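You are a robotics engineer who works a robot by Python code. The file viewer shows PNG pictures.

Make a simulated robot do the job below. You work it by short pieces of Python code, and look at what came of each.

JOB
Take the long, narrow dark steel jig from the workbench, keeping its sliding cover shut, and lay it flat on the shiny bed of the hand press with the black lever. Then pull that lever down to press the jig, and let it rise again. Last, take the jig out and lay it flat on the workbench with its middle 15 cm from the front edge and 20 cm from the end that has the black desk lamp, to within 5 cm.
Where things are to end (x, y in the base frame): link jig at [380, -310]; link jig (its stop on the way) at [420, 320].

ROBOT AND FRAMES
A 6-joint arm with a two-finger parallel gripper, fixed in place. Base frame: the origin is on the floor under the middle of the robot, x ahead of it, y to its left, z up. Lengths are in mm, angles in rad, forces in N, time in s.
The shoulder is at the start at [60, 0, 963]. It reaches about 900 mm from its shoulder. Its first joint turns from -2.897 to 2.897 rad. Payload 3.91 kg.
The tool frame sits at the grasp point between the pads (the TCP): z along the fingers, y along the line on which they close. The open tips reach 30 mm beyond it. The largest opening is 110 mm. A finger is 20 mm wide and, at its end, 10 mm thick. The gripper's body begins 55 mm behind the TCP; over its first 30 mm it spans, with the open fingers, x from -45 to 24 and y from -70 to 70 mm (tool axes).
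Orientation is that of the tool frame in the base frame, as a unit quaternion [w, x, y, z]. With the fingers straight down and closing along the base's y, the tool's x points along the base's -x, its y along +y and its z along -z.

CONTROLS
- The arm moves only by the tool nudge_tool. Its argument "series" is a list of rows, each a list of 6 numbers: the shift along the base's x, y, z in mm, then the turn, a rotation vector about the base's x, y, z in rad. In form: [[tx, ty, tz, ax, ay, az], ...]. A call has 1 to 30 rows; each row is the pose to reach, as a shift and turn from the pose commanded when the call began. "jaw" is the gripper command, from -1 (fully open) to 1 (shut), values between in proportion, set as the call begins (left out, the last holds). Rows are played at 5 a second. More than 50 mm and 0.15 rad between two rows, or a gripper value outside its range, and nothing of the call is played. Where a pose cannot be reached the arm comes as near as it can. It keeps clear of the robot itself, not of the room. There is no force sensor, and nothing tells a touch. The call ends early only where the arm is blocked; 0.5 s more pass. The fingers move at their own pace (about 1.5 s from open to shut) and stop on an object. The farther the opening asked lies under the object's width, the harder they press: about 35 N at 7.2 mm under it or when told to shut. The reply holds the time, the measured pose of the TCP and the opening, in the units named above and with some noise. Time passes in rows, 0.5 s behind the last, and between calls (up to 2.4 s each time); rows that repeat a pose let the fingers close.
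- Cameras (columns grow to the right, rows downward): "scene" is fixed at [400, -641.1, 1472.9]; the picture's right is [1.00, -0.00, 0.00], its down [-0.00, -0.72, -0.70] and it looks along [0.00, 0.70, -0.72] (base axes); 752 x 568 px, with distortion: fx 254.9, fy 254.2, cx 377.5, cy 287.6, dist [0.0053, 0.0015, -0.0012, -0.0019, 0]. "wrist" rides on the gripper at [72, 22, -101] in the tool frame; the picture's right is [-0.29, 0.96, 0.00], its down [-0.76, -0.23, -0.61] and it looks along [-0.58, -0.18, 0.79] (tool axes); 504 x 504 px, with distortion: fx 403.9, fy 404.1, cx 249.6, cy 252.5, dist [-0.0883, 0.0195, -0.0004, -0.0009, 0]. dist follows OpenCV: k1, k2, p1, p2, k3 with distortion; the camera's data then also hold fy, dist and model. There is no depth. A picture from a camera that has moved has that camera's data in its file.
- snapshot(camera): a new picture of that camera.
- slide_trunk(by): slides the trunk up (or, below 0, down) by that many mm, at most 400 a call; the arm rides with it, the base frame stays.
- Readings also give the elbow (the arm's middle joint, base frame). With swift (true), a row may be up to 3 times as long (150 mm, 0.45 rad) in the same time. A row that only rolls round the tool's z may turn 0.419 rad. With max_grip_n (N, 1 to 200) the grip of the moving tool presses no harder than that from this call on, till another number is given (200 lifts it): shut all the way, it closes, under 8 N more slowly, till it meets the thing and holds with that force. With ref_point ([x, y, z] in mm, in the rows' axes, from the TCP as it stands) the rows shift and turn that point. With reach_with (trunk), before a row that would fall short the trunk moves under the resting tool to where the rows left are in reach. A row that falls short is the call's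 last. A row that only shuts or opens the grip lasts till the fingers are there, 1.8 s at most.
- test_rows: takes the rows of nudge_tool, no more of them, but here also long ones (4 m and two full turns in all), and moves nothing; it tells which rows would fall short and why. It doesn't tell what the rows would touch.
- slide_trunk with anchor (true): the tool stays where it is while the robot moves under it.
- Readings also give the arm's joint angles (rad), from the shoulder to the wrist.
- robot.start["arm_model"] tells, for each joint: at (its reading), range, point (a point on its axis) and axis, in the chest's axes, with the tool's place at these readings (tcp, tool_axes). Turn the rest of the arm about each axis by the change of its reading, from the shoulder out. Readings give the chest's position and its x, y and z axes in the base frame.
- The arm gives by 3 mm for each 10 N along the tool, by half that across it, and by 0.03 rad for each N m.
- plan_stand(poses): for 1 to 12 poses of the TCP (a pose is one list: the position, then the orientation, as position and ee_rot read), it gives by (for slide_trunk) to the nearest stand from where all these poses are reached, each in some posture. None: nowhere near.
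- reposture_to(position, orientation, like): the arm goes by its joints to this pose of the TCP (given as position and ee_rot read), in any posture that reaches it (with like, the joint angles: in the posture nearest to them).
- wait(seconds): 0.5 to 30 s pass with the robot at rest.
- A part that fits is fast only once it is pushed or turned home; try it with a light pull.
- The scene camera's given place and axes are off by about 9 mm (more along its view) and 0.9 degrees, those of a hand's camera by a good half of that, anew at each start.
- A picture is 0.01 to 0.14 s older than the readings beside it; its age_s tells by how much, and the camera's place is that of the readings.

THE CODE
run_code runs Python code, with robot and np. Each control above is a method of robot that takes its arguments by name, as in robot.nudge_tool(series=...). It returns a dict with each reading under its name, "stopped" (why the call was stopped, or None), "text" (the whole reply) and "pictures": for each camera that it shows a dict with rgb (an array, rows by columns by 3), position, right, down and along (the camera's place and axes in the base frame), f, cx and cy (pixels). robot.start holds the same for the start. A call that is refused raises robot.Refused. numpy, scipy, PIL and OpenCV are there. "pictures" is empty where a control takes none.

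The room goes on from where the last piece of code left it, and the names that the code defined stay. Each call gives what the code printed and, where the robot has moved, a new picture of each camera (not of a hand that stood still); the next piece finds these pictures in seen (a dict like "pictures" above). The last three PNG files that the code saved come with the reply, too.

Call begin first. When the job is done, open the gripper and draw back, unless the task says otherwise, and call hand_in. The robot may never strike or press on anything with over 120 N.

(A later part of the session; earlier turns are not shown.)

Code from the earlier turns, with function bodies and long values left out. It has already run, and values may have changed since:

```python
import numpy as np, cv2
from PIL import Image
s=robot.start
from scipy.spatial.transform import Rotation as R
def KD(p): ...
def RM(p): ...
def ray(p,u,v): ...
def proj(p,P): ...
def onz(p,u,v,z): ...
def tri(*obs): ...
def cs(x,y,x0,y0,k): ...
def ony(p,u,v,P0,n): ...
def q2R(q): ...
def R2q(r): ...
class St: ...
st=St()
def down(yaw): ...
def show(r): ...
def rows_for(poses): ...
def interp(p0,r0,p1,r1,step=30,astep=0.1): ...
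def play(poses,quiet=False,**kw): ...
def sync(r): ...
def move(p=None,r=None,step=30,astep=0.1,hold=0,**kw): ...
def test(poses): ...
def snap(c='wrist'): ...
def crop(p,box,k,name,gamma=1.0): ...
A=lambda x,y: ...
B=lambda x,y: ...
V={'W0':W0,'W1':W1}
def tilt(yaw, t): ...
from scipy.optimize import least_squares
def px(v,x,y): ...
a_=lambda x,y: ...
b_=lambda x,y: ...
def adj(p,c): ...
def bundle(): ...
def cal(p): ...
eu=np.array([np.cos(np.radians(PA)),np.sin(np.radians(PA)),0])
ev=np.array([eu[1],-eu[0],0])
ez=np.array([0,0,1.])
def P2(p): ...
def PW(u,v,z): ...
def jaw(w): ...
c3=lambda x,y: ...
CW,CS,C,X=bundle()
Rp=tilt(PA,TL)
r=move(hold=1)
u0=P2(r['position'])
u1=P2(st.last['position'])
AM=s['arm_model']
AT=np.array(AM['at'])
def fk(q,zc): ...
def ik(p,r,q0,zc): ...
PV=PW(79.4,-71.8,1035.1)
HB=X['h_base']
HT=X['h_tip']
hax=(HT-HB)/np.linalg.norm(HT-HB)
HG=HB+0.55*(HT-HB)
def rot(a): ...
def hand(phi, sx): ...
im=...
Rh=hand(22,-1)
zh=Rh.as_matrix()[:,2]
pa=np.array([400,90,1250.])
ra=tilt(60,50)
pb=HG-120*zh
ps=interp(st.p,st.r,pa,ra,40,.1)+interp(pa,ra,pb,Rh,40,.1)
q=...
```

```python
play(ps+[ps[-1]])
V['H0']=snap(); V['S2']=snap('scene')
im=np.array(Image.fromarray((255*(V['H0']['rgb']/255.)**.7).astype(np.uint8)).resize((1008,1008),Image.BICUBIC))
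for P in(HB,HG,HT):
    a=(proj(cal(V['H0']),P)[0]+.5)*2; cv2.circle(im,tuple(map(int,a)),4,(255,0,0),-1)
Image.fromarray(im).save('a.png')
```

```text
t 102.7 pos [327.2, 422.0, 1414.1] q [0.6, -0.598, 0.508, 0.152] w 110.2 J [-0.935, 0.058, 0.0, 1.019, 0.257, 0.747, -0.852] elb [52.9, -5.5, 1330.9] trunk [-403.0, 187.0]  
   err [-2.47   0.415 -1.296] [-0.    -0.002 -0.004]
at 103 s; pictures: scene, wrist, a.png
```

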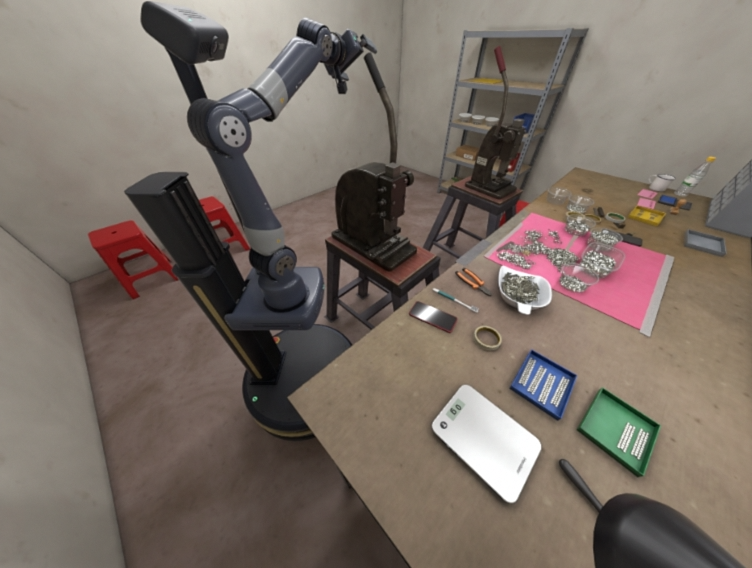

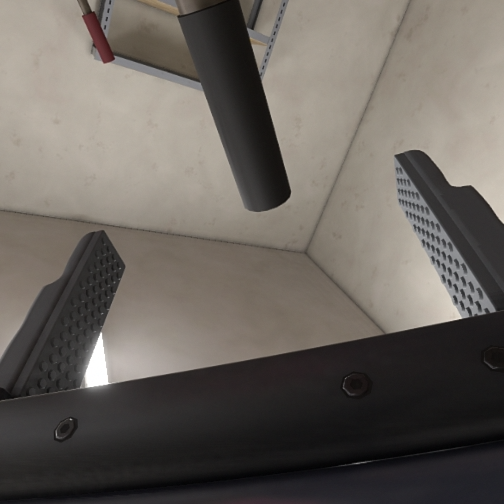

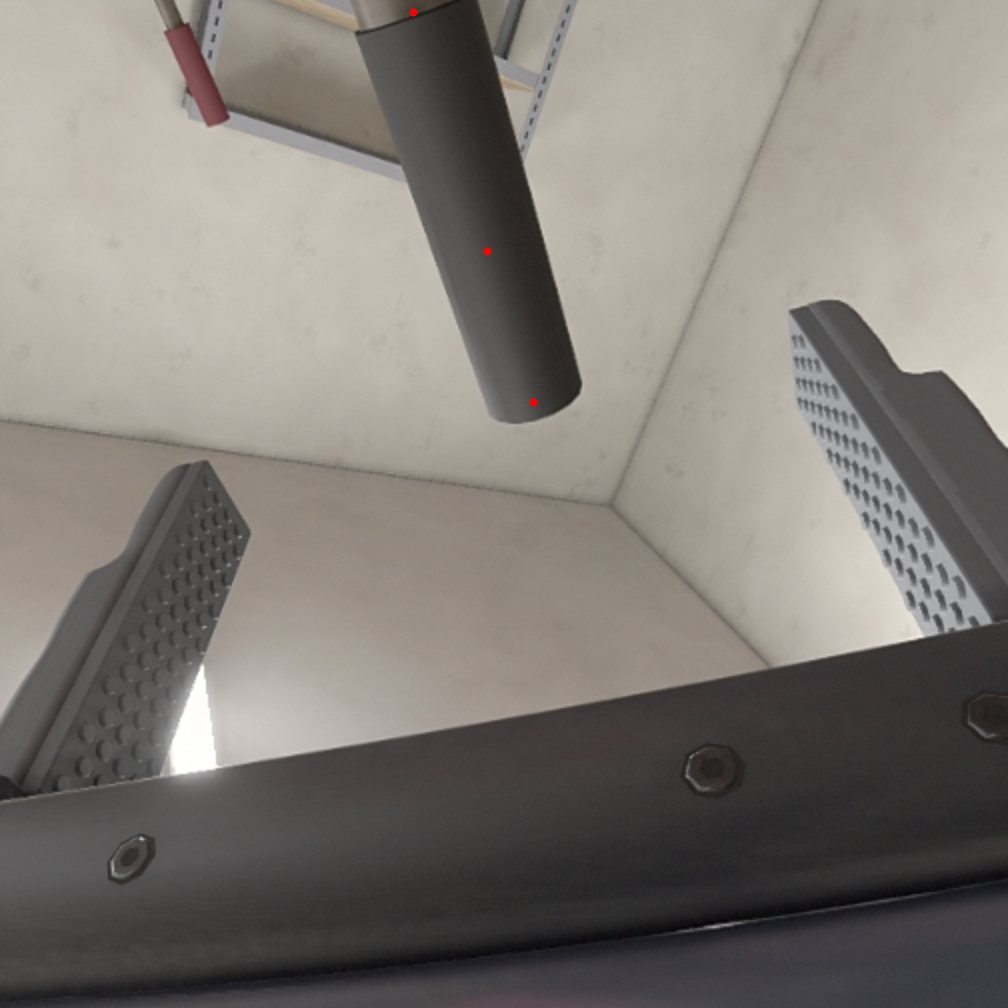

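```python
move(HG+1*zh,Rh,step=15,hold=1)
move(hold=1,jaw=1.0,quiet=True); move(hold=2)
HG1=st.p.copy(); st.a=0
def lev(a): return (PV+rot(a).apply(HG1-PV),rot(a)*Rh)
def pull(a,step=2.0,hold=1):
    n=int(max(1,np.ceil(abs(a-st.a)/step)))
    ps=[lev(st.a+(a-st.a)*i/n) for i in range(1,n+1)]
    r=play(ps+[ps[-1]]*hold,quiet=True); st.a=a
    d0=P2(HG1)-P2(PV); d=P2(r['position'])-P2(PV)
    am=np.degrees(np.arctan2(d[1],d[2])-np.arctan2(d0[1],d0[2])); rr=np.hypot(d[1],d[2])
    print('cmd',a,'meas %.2f'%am,'lag mm %.1f'%(np.radians(a-am)*rr),'dr %.1f'%(rr-np.hypot(d0[1],d0[2])),'du %.1f'%(d[0]-d0[0]),'rot',(q2R(r['ee_rot'])*st.r.inv()).as_rotvec(),'w',r['width'],r['stopped'])
    return r,np.radians(a-am)*rr
SS={0:snap('scene')}
for a in(5,10,15,20):
    r,lag=pull(a)
    if r['stopped'] or lag>8: break
SS[st.a]=snap('scene')
def strip(keys,name='a.png',box=(365,150,425,275),k=7):
    Image.fromarray(np.hstack([np.array(Image.fromarray((255*(SS[a]['rgb']/255.)**.6).astype(np.uint8)).crop(box).resize(((box[2]-box[0])*k,(box[3]-box[1])*k),Image.BICUBIC)) for a in keys])).save(name)
strip(list(SS))
```

```text
t 105.0 pos [380.2, 528.1, 1386.6] q [0.6, -0.599, 0.508, 0.152] w 110.2 J [-0.983, 0.367, 0.0, 0.75, 0.201, 0.7, -0.803] elb [116.6, 85.6, 1314.8] trunk [-403.0, 187.0]  
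   err [-0.796  0.647 -0.534] [-0.001 -0.002 -0.003]
t 107.8 pos [380.3, 528.5, 1386.4] q [-0.598, 0.601, -0.508, -0.151] w 31.0 J [-0.981, 0.368, 0.0, 0.744, 0.204, 0.71, -0.808] elb [118.0, 87.5, 1317.8] trunk [-403.0, 187.0]  
   err [-0.696  1.047 -0.734] [-0.007 -0.002 -0.002]
!! t: 109.7
position: [381.1, 527.1, 1385.3]
ee_rot: [0.597, -0.593, 0.509, 0.181]
width: 31.3
joint angles: [-0.962, 0.363, 0.0, 0.764, 0.297, 0.691, -0.841]
elbow: [118.6, 82.8, 1315.2]
joints allow a turn about the tool's z of: [3.84, -2.094]
trunk travel left (down, up): [-405.0, 185.0]
chest position: [-0.4, 1.1, 965.7]
chest axes: [[1.0, -0.0012, 0.0004], [0.0012, 1.0, -0.0019], [-0.0004, 0.0019, 1.0]]
stopped in row 4: the arm was blocked; the commanded pose is now the measured one
cmd 5 meas -0.03 lag mm 32.0 dr -1.9 du -0.2 rot [0. 0. 0.] w 31.3 stopped in row 4: the arm was blocked; the commanded pose is now the measured one
at 110 s; pictures: scene, wrist, a.png
```

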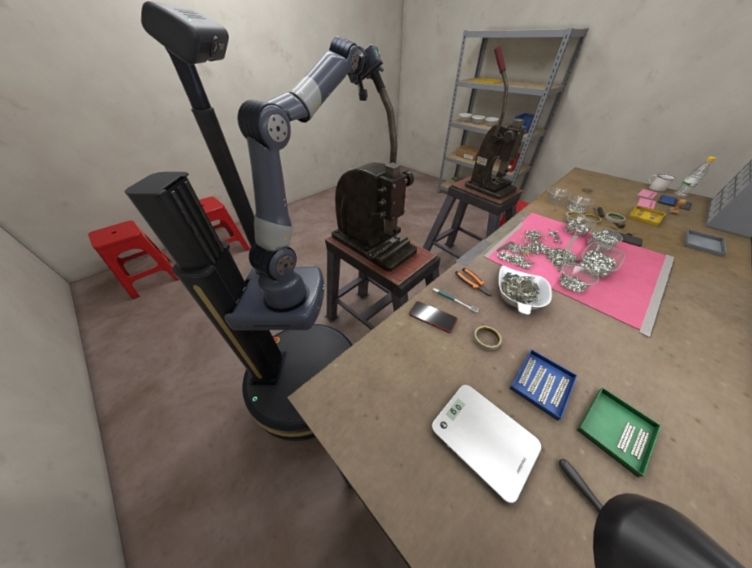

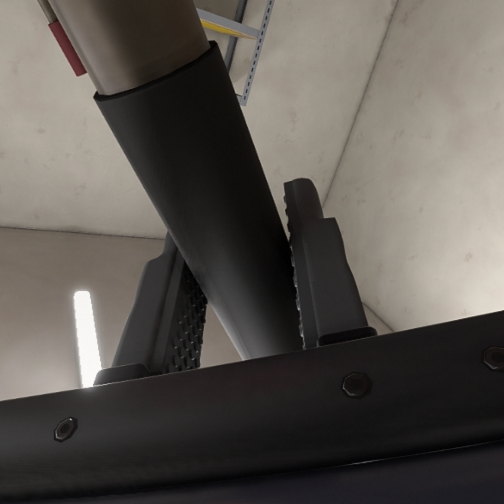

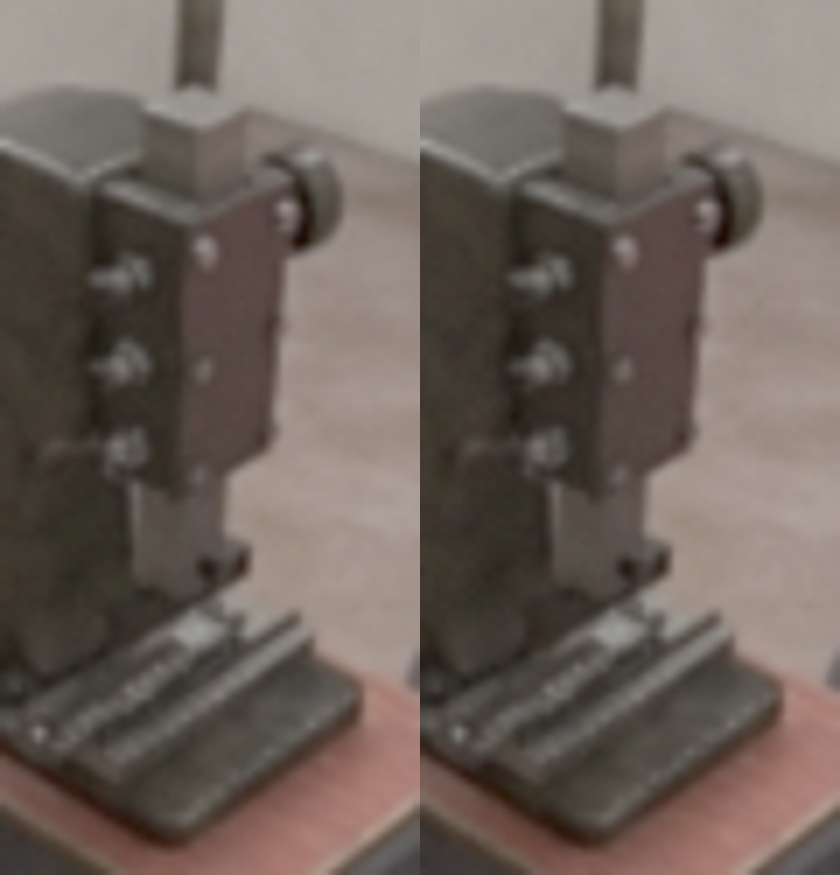

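```python
move(HG1,Rh,hold=2); st.a=0
for a in(-0.3,-0.6,-1.0):
    r,lag=pull(a,hold=2)
    if r['stopped'] or abs(lag)>3.5: break
crop(V['W8'],(20,110,130,220),9,'a.png',0.6)
```

```text
t 110.5 pos [380.8, 527.1, 1385.7] q [-0.597, 0.6, -0.507, -0.16] w 30.7 J [-0.972, 0.368, 0.0, 0.749, 0.241, 0.709, -0.827] elb [119.6, 82.1, 1315.8] trunk [-405.0, 185.0]  
   err [-0.196 -0.353 -1.434] [0.002 0.009 0.009]
cmd -0.3 meas -0.05 lag mm -1.6 dr -1.4 du -0.4 rot [0.003 0.013 0.005] w 30.7 None
cmd -0.6 meas -0.04 lag mm -3.5 dr -1.3 du -0.4 rot [0.005 0.013 0.003] w 30.7 None
at 112 s; pictures: scene, wrist, a.png
```

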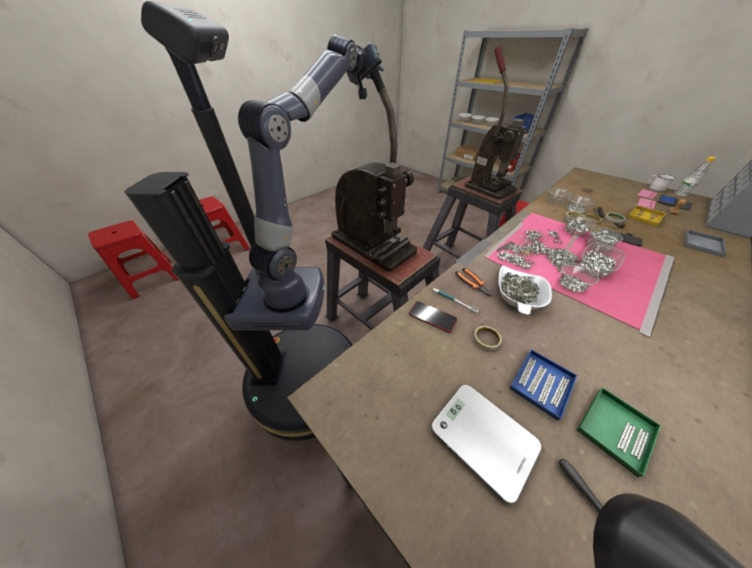

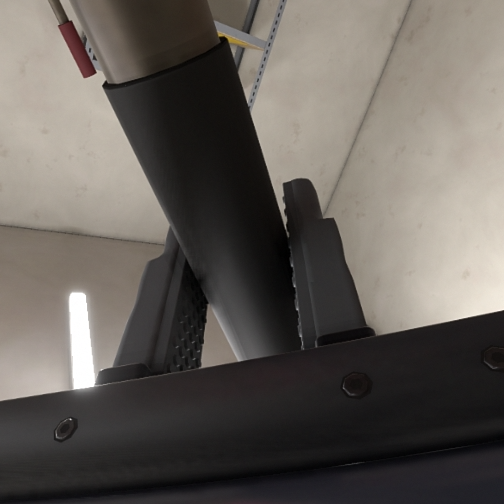

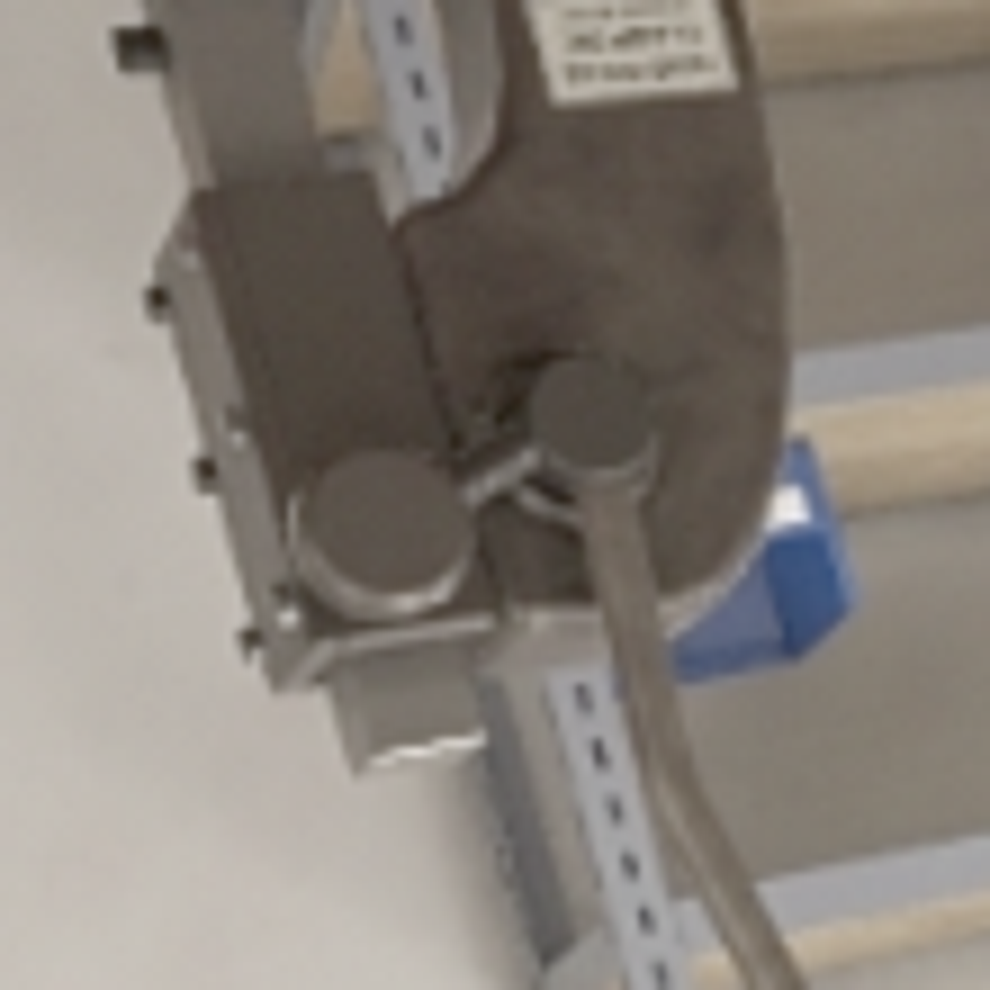

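```python
for a in(-0.8,-1.0,-1.2,-1.5,-1.8,-2.2):
    r,lag=pull(a,hold=2); print('   ',r['chest position'],r['chest axes'][0],r['chest axes'][2])
    if r['stopped'] or abs(lag)>6.5: break
```

```text
cmd -0.8 meas -0.33 lag mm -3.0 dr 0.5 du 0.4 rot [0.003 0.013 0.003] w 30.7 None
    [-0.4, 1.4, 965.5] [1.0, -0.0001, -0.0007] [0.0007, 0.0005, 1.0]
cmd -1.0 meas -0.68 lag mm -2.1 dr -0.4 du -1.4 rot [ 0.003  0.012 -0.001] w 30.7 None
    [-0.5, 1.4, 965.5] [1.0, 0.0, -0.0007] [0.0007, 0.0005, 1.0]
cmd -1.2 meas -0.77 lag mm -2.7 dr -0.5 du -1.4 rot [ 0.004  0.011 -0.003] w 30.7 None
    [-0.5, 1.4, 965.5] [1.0, -0.0001, -0.0006] [0.0006, 0.0005, 1.0]
cmd -1.5 meas -0.95 lag mm -3.5 dr -0.0 du -0.6 rot [ 0.002  0.011 -0.002] w 30.7 None
    [-0.6, 1.4, 965.5] [1.0, 0.0, -0.0006] [0.0006, 0.0005, 1.0]
cmd -1.8 meas -1.23 lag mm -3.6 dr -0.7 du -1.1 rot [ 0.005  0.012 -0.005] w 30.7 None
    [-0.5, 1.4, 965.5] [1.0, -0.0001, -0.0006] [0.0006, 0.0005, 1.0]
cmd -2.2 meas -1.72 lag mm -3.1 dr -1.0 du 0.7 rot [ 0.005  0.008 -0.009] w 30.7 None
    [-0.4, 1.5, 965.5] [1.0, -0.0001, -0.0007] [0.0007, 0.0006, 1.0]
at 116 s; pictures: scene, wrist
```

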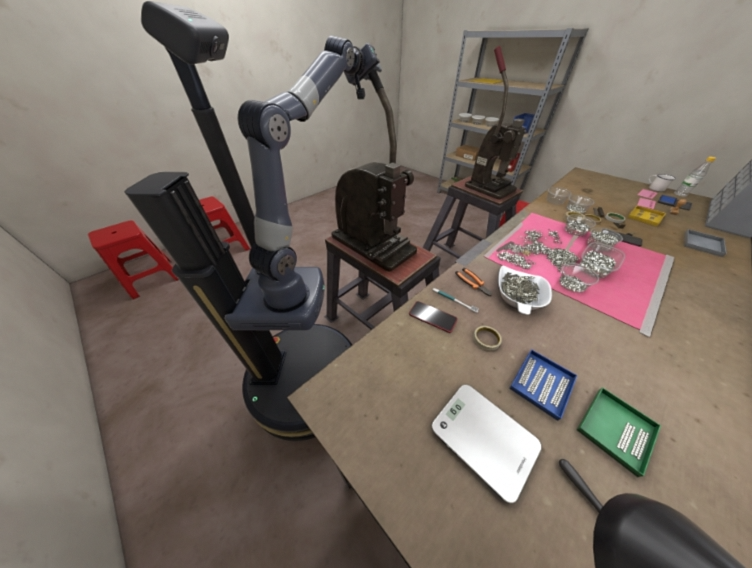

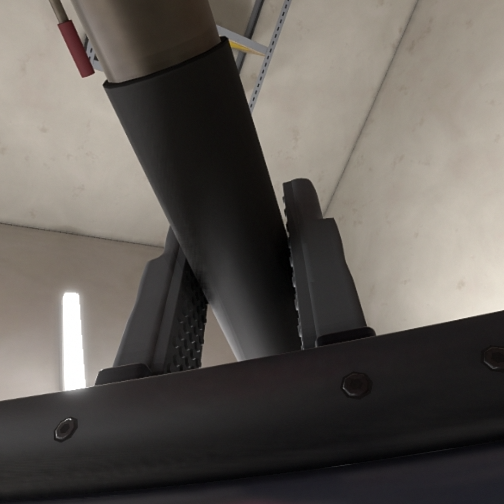

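```python
q=np.array(st.last['joint angles'])
for a in range(-5,-111,-5):
    P,Rr=lev(a); q,e=ik(P,Rr,q,965.5); pts=fk(q,965.5)[2]
    if a%10==0: print(a,q.round(2),round(e,3),'tcp',P2(P).round(),'cam',P2(P+Rr.apply([76,25,-102])).round(),'wrist',P2(pts[5]).round(),'elbow',P2(pts[3]).round())
t=test([lev(a) for a in range(-5,-101,-5)])
```

```text
-10 [-1.14  0.41  0.    0.74 -0.09  0.71 -0.7 ] 0.0 tcp [  80. -232. 1364.] cam [ -24. -166. 1325.] wrist [-110. -181. 1422.] elbow [-412.  -80. 1311.]
-20 [-1.27  0.47  0.    0.74 -0.36  0.74 -0.62] 0.0 tcp [  80. -287. 1332.] cam [ -24. -215. 1304.] wrist [-110. -247. 1397.] elbow [-401. -103. 1304.]
-30 [-1.38  0.54  0.    0.74 -0.58  0.77 -0.55] 0.0 tcp [  80. -335. 1290.] cam [ -24. -260. 1275.] wrist [-110. -307. 1361.] elbow [-388. -129. 1294.]
-40 [-1.47  0.62  0.    0.76 -0.78  0.8  -0.5 ] 0.0 tcp [  80. -375. 1240.] cam [ -24. -298. 1239.] wrist [-110. -360. 1315.] elbow [-376. -156. 1280.]
-50 [-1.53  0.7   0.    0.79 -0.95  0.84 -0.46] 0.0 tcp [  80. -406. 1184.] cam [ -24. -330. 1196.] wrist [-110. -404. 1261.] elbow [-364. -182. 1263.]
-60 [-1.58  0.79  0.    0.82 -1.1   0.87 -0.43] 0.0 tcp [  80. -427. 1124.] cam [ -24. -354. 1149.] wrist [-110. -438. 1200.] elbow [-352. -207. 1243.]
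-70 [-1.6   0.88  0.    0.85 -1.24  0.9  -0.4 ] 0.0 tcp [  80. -437. 1061.] cam [ -24. -370. 1098.] wrist [-110. -461. 1134.] elbow [-339. -230. 1220.]
-80 [-1.62  0.98  0.    0.9  -1.37  0.94 -0.37] 0.0 tcp [  80. -436.  997.] cam [ -24. -376. 1045.] wrist [-110. -473. 1065.] elbow [-326. -248. 1194.]
-90 [-1.62  1.07  0.    0.94 -1.5   0.98 -0.35] 0.0 tcp [  80. -424.  935.] cam [ -24. -373.  992.] wrist [-110. -472.  995.] elbow [-312. -263. 1166.]
-100 [-1.6   1.17  0.    0.99 -1.62  1.03 -0.33] 0.0 tcp [  80. -401.  875.] cam [ -24. -361.  941.] wrist [-110. -459.  926.] elbow [-296. -272. 1136.]
-110 [-1.57  1.26  0.    1.03 -1.75  1.08 -0.32] 0.0 tcp [  80. -368.  820.] cam [ -24. -340.  892.] wrist [-110. -434.  860.] elbow [-278. -275. 1105.]
every row is in reach
at 116 s; pictures: scene, wrist
```

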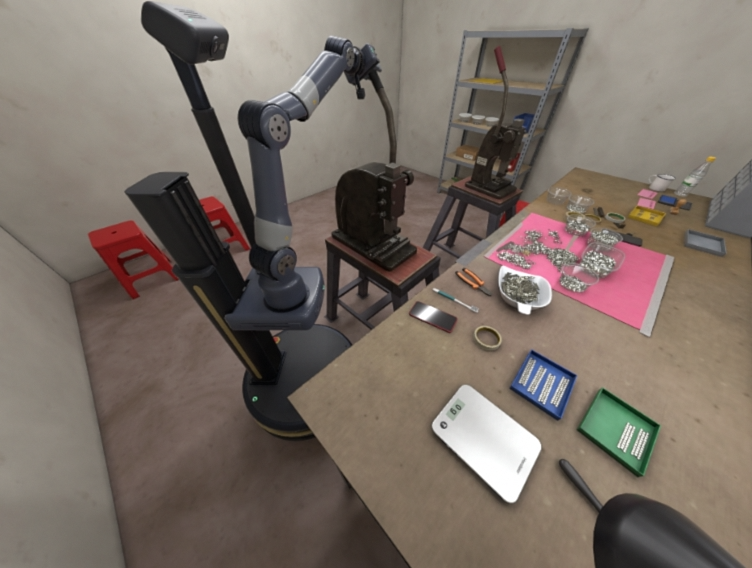

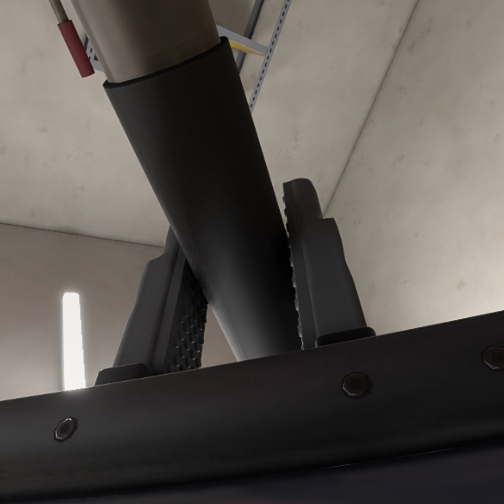

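```python
import io,contextlib
LOG=[]
def creep(to,step=0.8,lim=7.0,every=4):
    i=0
    while st.a>to+1e-6:
        b=io.StringIO()
        with contextlib.redirect_stdout(b): r,lag=pull(round(max(to,st.a-step),2),hold=0)
        LOG.append((st.a,lag)); i+=1
        stop=r['stopped'] or abs(lag)>lim
        if i%every==0 or stop or st.a<=to: print(b.getvalue(),end='')
        if stop: return False
    return True
SS={0:SS[0]}
for to in(-10,-20):
    ok=creep(to); SS[st.a]=snap('scene')
    if not ok: break
strip(list(SS))
```

```text
cmd -5.4 meas -4.75 lag mm -4.1 dr -1.2 du -0.9 rot [ 0.01   0.011 -0.009] w 30.7 None
cmd -8.6 meas -8.21 lag mm -2.5 dr -0.7 du 0.4 rot [ 0.006  0.009 -0.01 ] w 30.7 None
cmd -10 meas -9.31 lag mm -4.4 dr 0.4 du 0.0 rot [ 0.012  0.008 -0.011] w 30.7 None
cmd -13.2 meas -12.34 lag mm -5.5 dr 0.2 du 0.1 rot [ 0.008  0.007 -0.009] w 30.7 None
cmd -16.4 meas -15.74 lag mm -4.2 dr 0.4 du 0.9 rot [ 0.009  0.006 -0.013] w 30.7 None
cmd -19.6 meas -18.95 lag mm -4.1 dr -0.7 du -0.1 rot [ 0.01   0.008 -0.011] w 30.7 None
cmd -20 meas -19.36 lag mm -4.1 dr 0.0 du -0.5 rot [ 0.01   0.003 -0.013] w 30.7 None
at 129 s; pictures: scene, wrist, a.png
```

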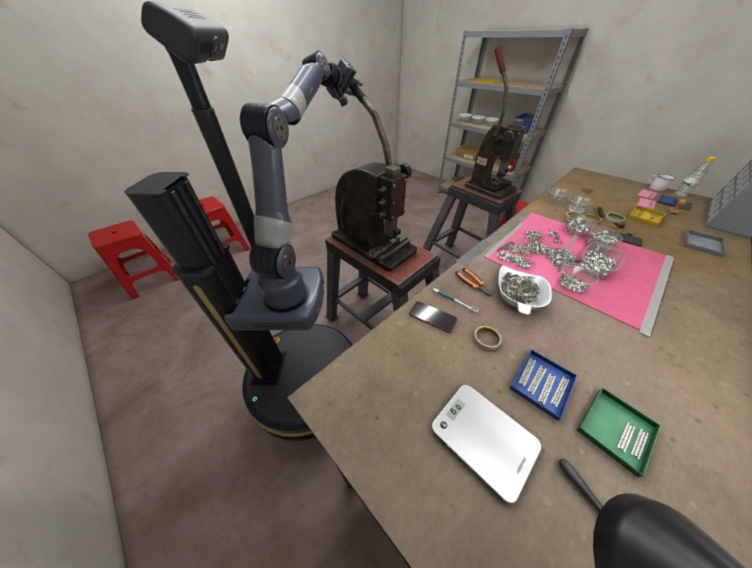

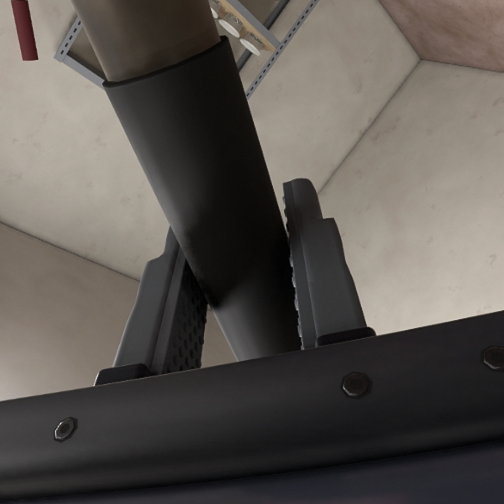

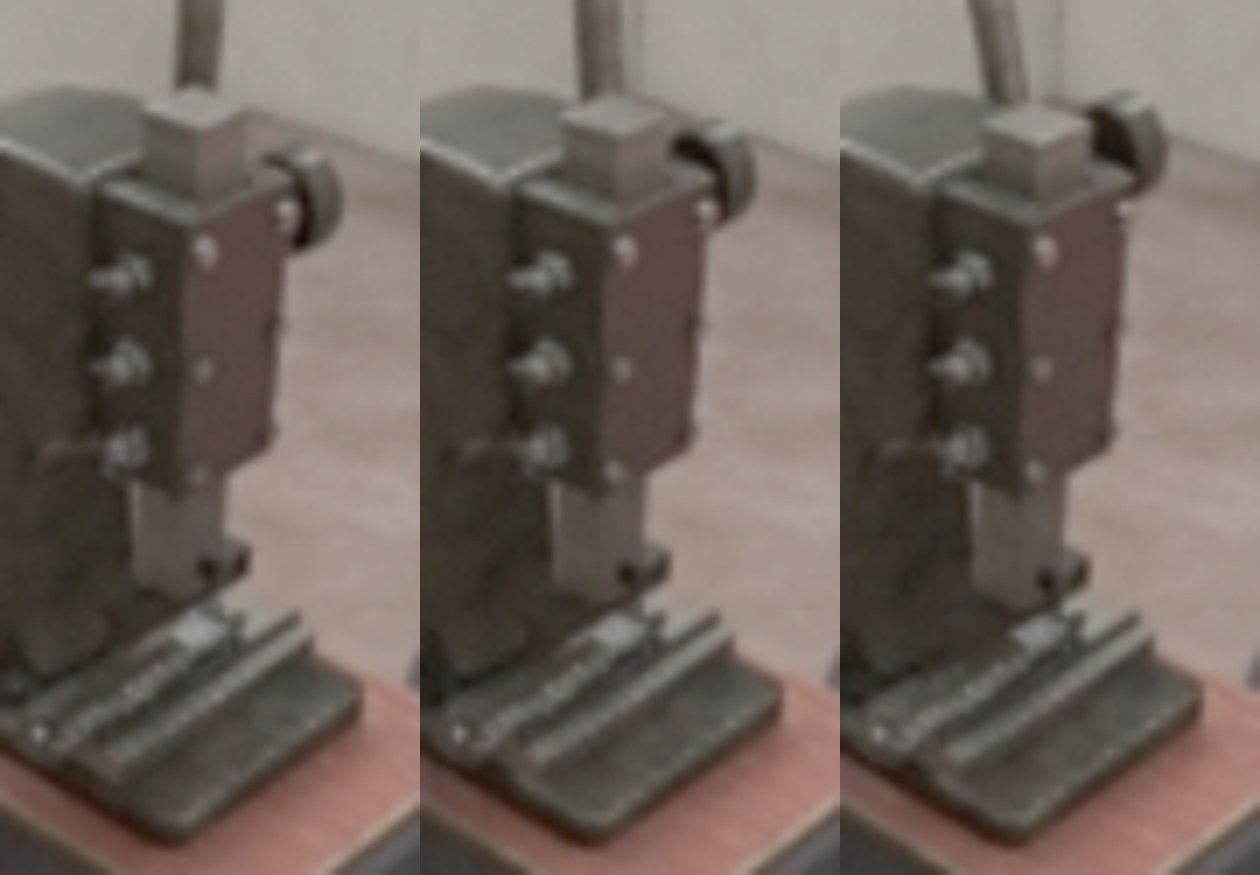

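```python
SS={0:SS[0]}
ok=creep(-44,lim=8); SS[st.a]=snap('scene')
if ok:
    ok=creep(-64,step=0.5,lim=8.5,every=2); SS[st.a]=snap('scene')
strip(list(SS))
print([(a,round(l,1)) for a,l in LOG[-12:]])
```

```text
cmd -23.2 meas -22.76 lag mm -2.8 dr 0.5 du 0.4 rot [ 0.011  0.008 -0.011] w 30.7 None
cmd -26.4 meas -25.84 lag mm -3.6 dr -1.0 du -0.2 rot [ 0.013  0.006 -0.012] w 30.7 None
cmd -29.6 meas -29.01 lag mm -3.8 dr 0.3 du 0.2 rot [ 0.011  0.006 -0.01 ] w 30.7 None
cmd -32.8 meas -31.98 lag mm -5.2 dr -0.4 du 1.1 rot [ 0.013  0.008 -0.009] w 30.7 None
cmd -36.0 meas -35.23 lag mm -4.9 dr -0.2 du 0.8 rot [ 0.013  0.005 -0.012] w 30.7 None
cmd -39.2 meas -38.52 lag mm -4.3 dr -0.5 du 0.4 rot [ 0.013  0.005 -0.012] w 30.7 None
cmd -42.4 meas -41.74 lag mm -4.2 dr -0.8 du 0.7 rot [ 0.015  0.003 -0.009] w 30.7 None
cmd -44 meas -43.23 lag mm -4.9 dr 0.4 du 1.1 rot [ 0.013  0.006 -0.009] w 30.7 None
cmd -45.0 meas -44.32 lag mm -4.3 dr -0.2 du 2.1 rot [ 0.016  0.005 -0.01 ] w 30.7 None
cmd -46.0 meas -45.34 lag mm -4.2 dr -1.0 du 0.9 rot [ 0.012  0.006 -0.01 ] w 30.7 None
cmd -47.0 meas -46.23 lag mm -4.9 dr -0.4 du 0.3 rot [ 0.015  0.007 -0.011] w 30.7 None
cmd -48.0 meas -47.46 lag mm -3.5 dr -0.9 du 0.4 rot [ 0.014  0.004 -0.013] w 30.7 None
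cmd -49.0 meas -48.18 lag mm -5.2 dr -0.9 du 0.3 rot [ 0.014  0.007 -0.01 ] w 30.7 None
cmd -50.0 meas -49.19 lag mm -5.1 dr -1.0 du 1.0 rot [ 0.018  0.007 -0.01 ] w 30.7 None
cmd -51.0 meas -50.13 lag mm -5.5 dr -0.4 du 1.0 rot [ 0.019  0.005 -0.012] w 30.7 None
cmd -52.0 meas -51.12 lag mm -5.6 dr 0.6 du 0.6 rot [ 0.016  0.007 -0.011] w 30.7 None
cmd -53.0 meas -52.28 lag mm -4.6 dr 0.2 du 0.2 rot [ 0.017  0.006 -0.01 ] w 30.7 None
cmd -54.0 meas -53.35 lag mm -4.2 dr -1.0 du 1.4 rot [ 0.016  0.003 -0.011] w 30.7 None
cmd -55.0 meas -54.20 lag mm -5.1 dr -0.2 du 1.0 rot [ 0.018  0.004 -0.01 ] w 30.7 None
cmd -56.0 meas -55.30 lag mm -4.4 dr -0.3 du 0.7 rot [ 0.018  0.008 -0.009] w 30.7 None
cmd -57.0 meas -56.19 lag mm -5.1 dr -1.3 du 0.3 rot [ 0.015  0.006 -0.011] w 30.7 None
cmd -58.0 meas -57.12 lag mm -5.6 dr -0.2 du 1.3 rot [ 0.019  0.007 -0.01 ] w 30.7 None
cmd -59.0 meas -58.08 lag mm -5.9 dr -1.8 du 0.8 rot [ 0.017  0.004 -0.012] w 30.7 None
cmd -60.0 meas -59.25 lag mm -4.8 dr -0.2 du 1.6 rot [ 0.018  0.006 -0.009] w 30.7 None
cmd -61.0 meas -59.69 lag mm -8.3 dr -0.0 du 1.5 rot [ 0.023  0.011 -0.009] w 30.7 None
cmd -61.5 meas -59.83 lag mm -10.7 dr 0.1 du 1.0 rot [ 0.029  0.014 -0.006] w 30.7 None
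[(-56.0, np.float64(-4.4)), (-56.5, np.float64(-5.1)), (-57.0, np.float64(-5.1)), (-57.5, np.float64(-4.6)), (-58.0, np.float64(-5.6)), (-58.5, np.float64(-5.9)), (-59.0, np.float64(-5.9)), (-59.5, np.float64(-5.0)), (-60.0, np.float64(-4.8)), (-60.5, np.float64(-7.1)), (-61.0, np.float64(-8.3)), (-61.5, np.float64(-10.7))]
at 165 s; pictures: scene, wrist, a.png
```

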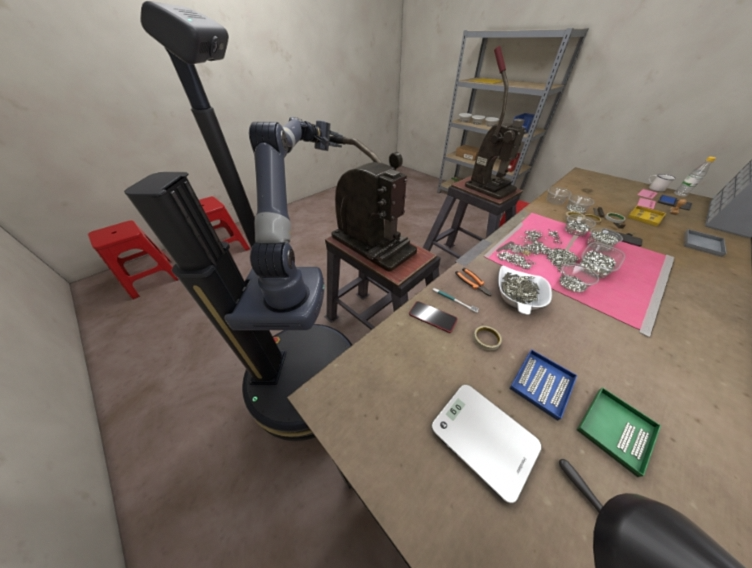

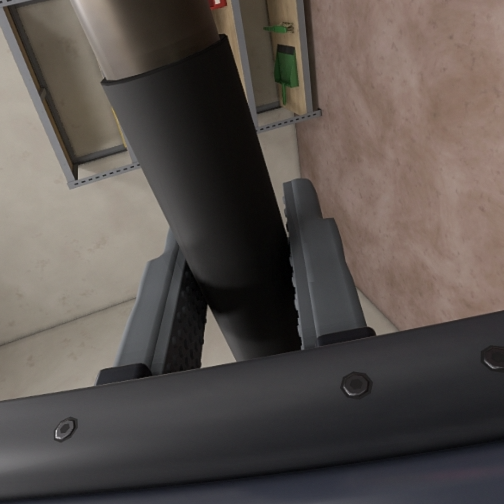

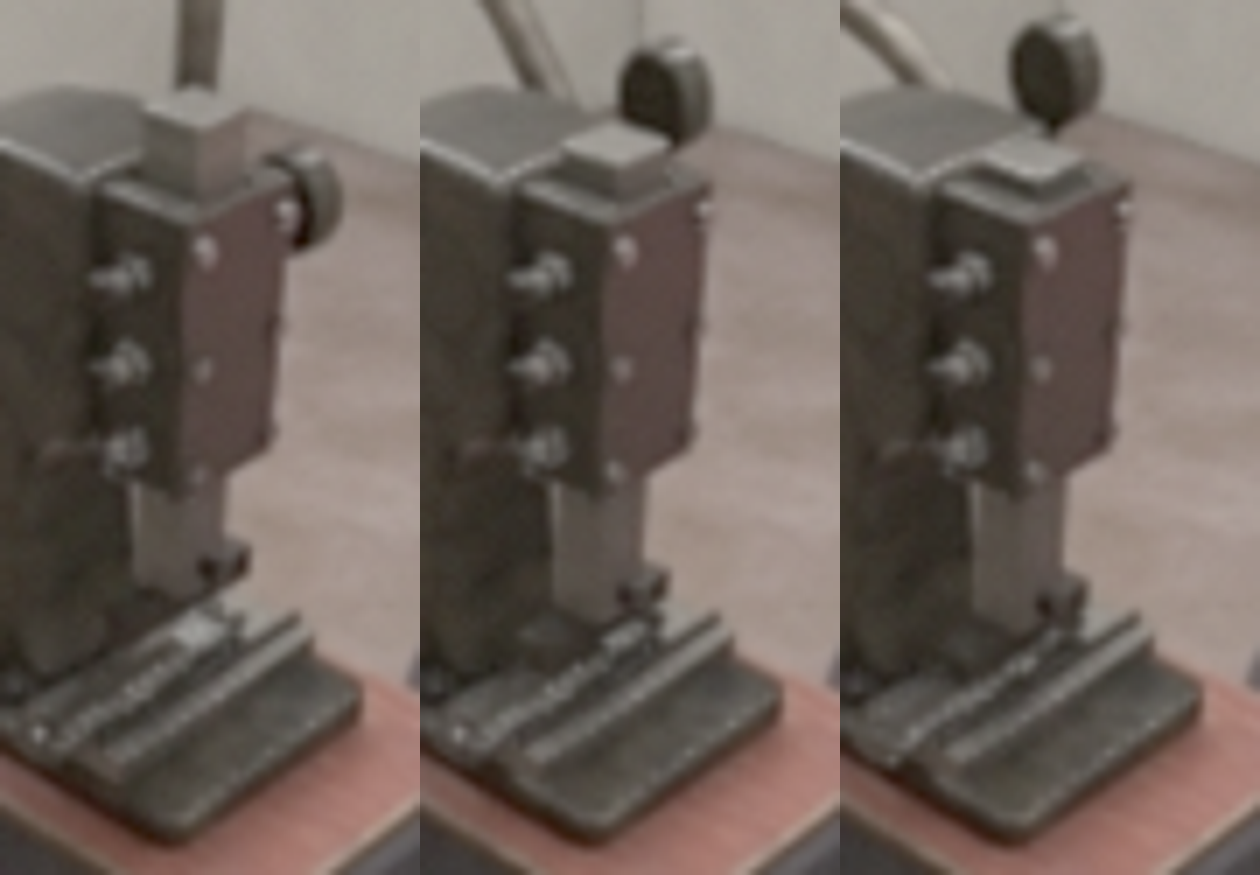

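```python
robot.wait(seconds=1.0)
def avg(n=6):
    ps=[snap('scene') for _ in range(n)]; p=dict(ps[0]); p['rgb']=np.mean([q['rgb'] for q in ps],0); return p
SS['hold']=avg()
def strip2(keys,name,box=(360,222,415,272),k=11):
    Image.fromarray(np.hstack([np.array(Image.fromarray((255*np.clip(SS[a]['rgb']/190.,0,1)**.6).astype(np.uint8)).crop(box).resize(((box[2]-box[0])*k,(box[3]-box[1])*k),Image.BICUBIC)) for a in keys])).save(name)
strip2([0,-44],'a.png'); strip2([-61.5,'hold'],'b.png')
```

```text
at 166 s; pictures: scene, wrist, a.png, b.png
```

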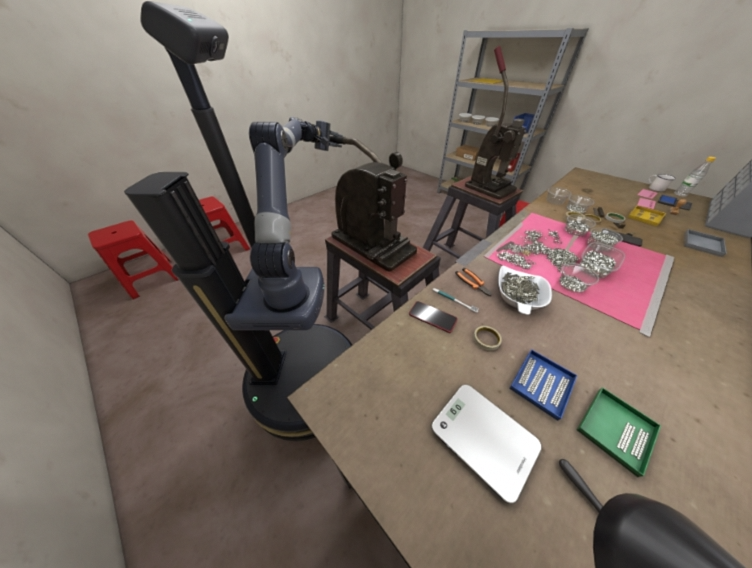

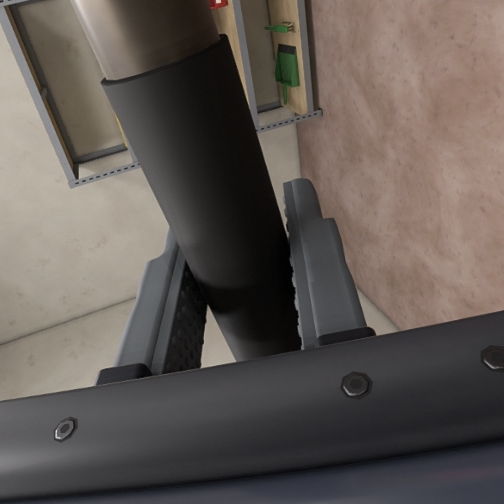

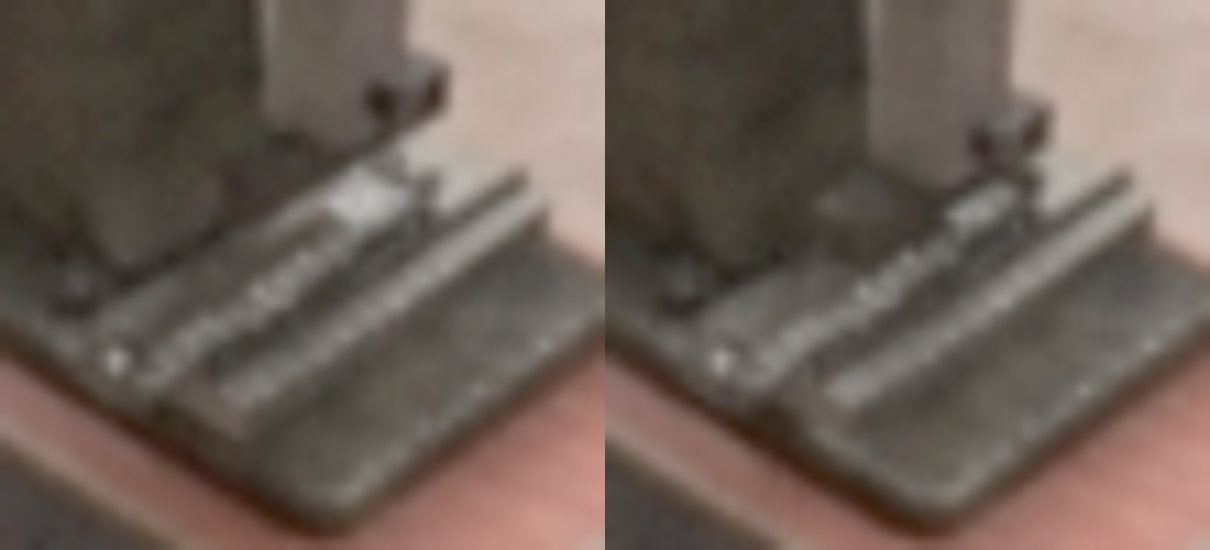

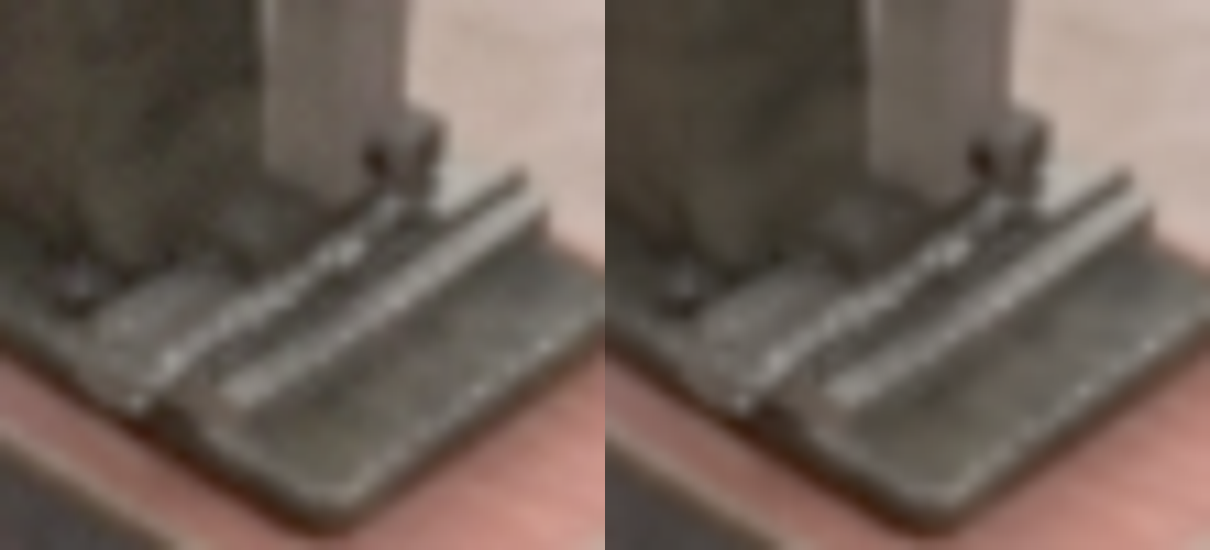

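```python
pull(-56,step=0.5); SS[-56]=avg(3)
pull(-46,step=1.0); SS[-46]=avg(3)
for a in(-30,-15,-4): 
    r,lag=pull(a,step=1.5)
    if r['stopped']: break
else:
    pull(-2,step=0.5); pull(-0.8,step=0.4)
SS['up']=avg(3)
strip2([-56,-46],'a.png'); strip2([0,'up'],'b.png')
```

```text
cmd -56 meas -55.31 lag mm -4.4 dr -0.4 du 0.0 rot [ 0.013  0.009 -0.005] w 30.6 None
cmd -46 meas -45.52 lag mm -3.1 dr 0.5 du 0.9 rot [ 0.012  0.007 -0.003] w 30.6 None
cmd -30 meas -29.70 lag mm -1.9 dr 0.0 du 1.1 rot [ 0.011  0.01  -0.003] w 30.6 None
cmd -15 meas -14.37 lag mm -4.0 dr -0.4 du 0.6 rot [ 0.013  0.013 -0.001] w 30.6 None
cmd -4 meas -3.79 lag mm -1.4 dr 0.4 du 0.0 rot [0.007 0.009 0.   ] w 30.6 None
cmd -2 meas -1.61 lag mm -2.5 dr -0.3 du 0.9 rot [ 0.009  0.013 -0.001] w 30.6 None
cmd -0.8 meas -0.46 lag mm -2.2 dr -0.2 du 0.8 rot [ 0.007  0.009 -0.003] w 30.6 None
at 180 s; pictures: scene, wrist, a.png, b.png
```

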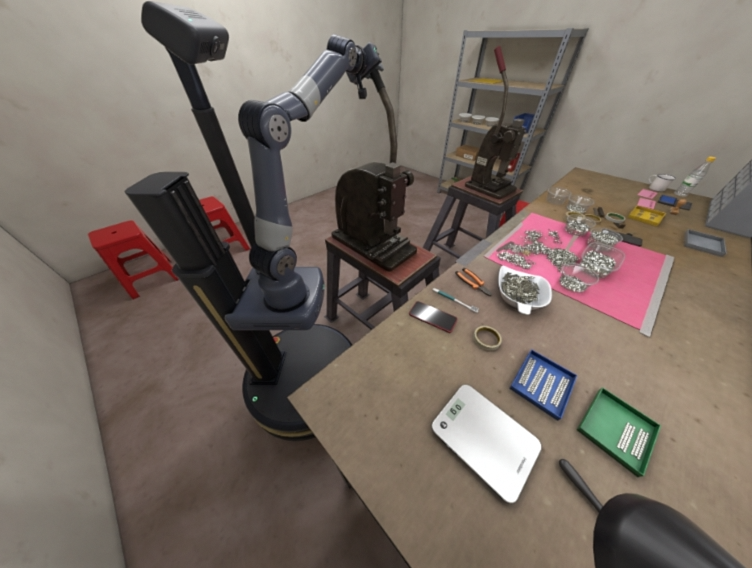

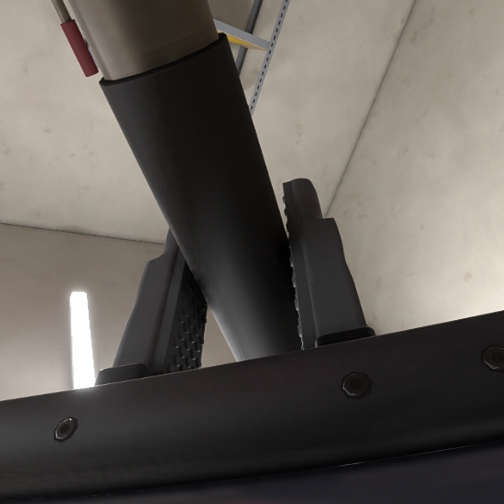

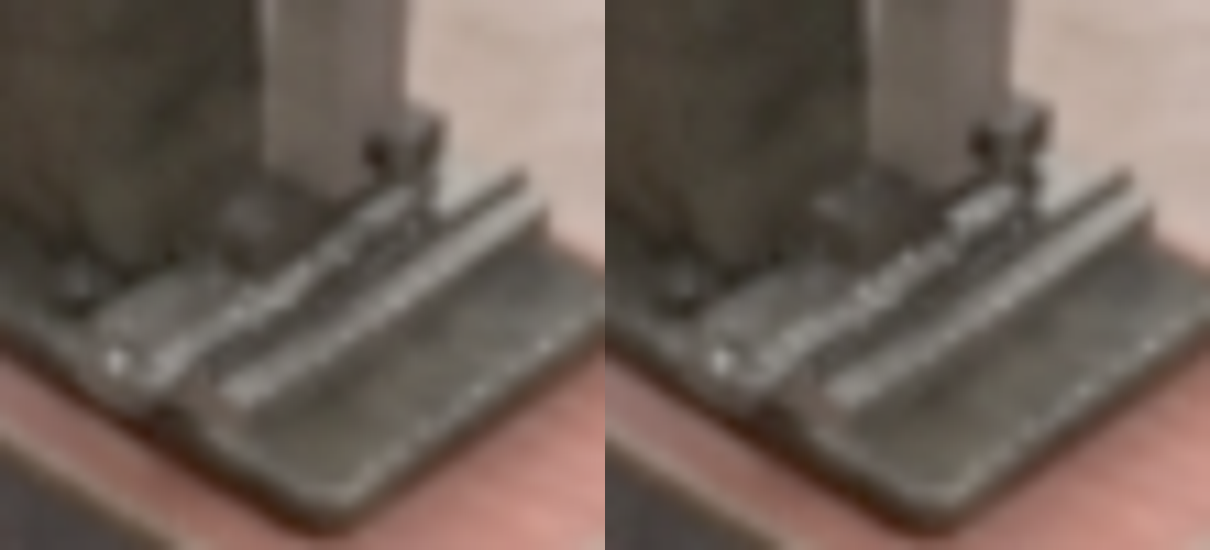

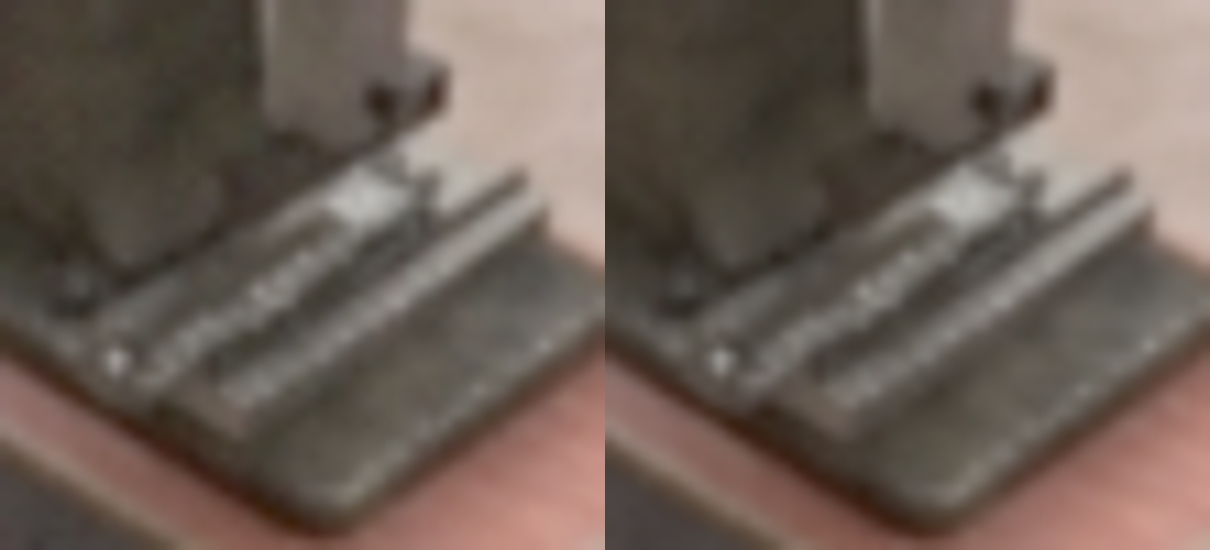

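```python
pull(-0.4,step=0.4)
move(hold=2,jaw=-1.0)
move(pb,Rh,step=15)
V['H1']=snap()
pc=PW(-220,100,930)
ps=interp(st.p,st.r,pa,ra,40,.1)+interp(pa,ra,pc,Rp,40,.1)
t=test(ps)
if 'every' in t['text']:
    play(ps)
    move(PW(-180,0.8,850),Rp,step=20,jaw=jaw(56),hold=1)
    V['P8']=snap(); crop(V['P8'],(0,0,504,400),2.5,'a.png',0.6)
Image.fromarray(np.hstack([V['H0']['rgb'],V['H1']['rgb']])).save('b.png')
```

```text
cmd -0.4 meas -0.37 lag mm -0.2 dr -0.2 du 0.7 rot [ 0.006  0.005 -0.001] w 30.6 None
t 182.6 pos [379.4, 529.9, 1385.8] q [-0.597, 0.597, -0.512, -0.158] w 109.8 J [-0.983, 0.372, 0.0, 0.744, 0.206, 0.709, -0.794] elb [121.6, 88.4, 1315.9] trunk [-405.0, 185.0]  
   err [ 0.188  0.76  -0.624] [ 0.007  0.019 -0.002]
t 185.3 pos [330.4, 422.6, 1414.6] q [0.598, -0.594, 0.513, 0.162] w 109.8 J [-0.918, 0.065, 0.0, 1.011, 0.291, 0.756, -0.855] elb [55.9, -5.0, 1330.1] trunk [-405.0, 185.0]  
   err [ 0.73   1.015 -0.796] [ 0.011  0.02  -0.002]
every row is in reach
t 189.6 pos [373.4, 122.8, 930.8] q [0.16, -0.378, 0.909, 0.07] w 109.8 J [-0.262, 0.103, 0.0, 2.04, 0.274, 0.712, -0.71] elb [68.5, 1.1, 1328.7] trunk [-405.0, 185.0]  
   err [0.902 0.755 0.8  ] [ 0.006  0.003 -0.024]
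t 191.4 pos [327.8, 219.5, 850.7] q [0.159, -0.379, 0.909, 0.067] w 55.9 J [-0.654, 0.316, 0.0, 2.133, 0.14, 0.351, -0.257] elb [126.9, 50.7, 1320.8] trunk [-405.0, 185.0]  
   err [-0.106  0.233  0.7  ] [-0.001  0.002 -0.023]
at 191 s; pictures: scene, wrist, a.png, b.png
```

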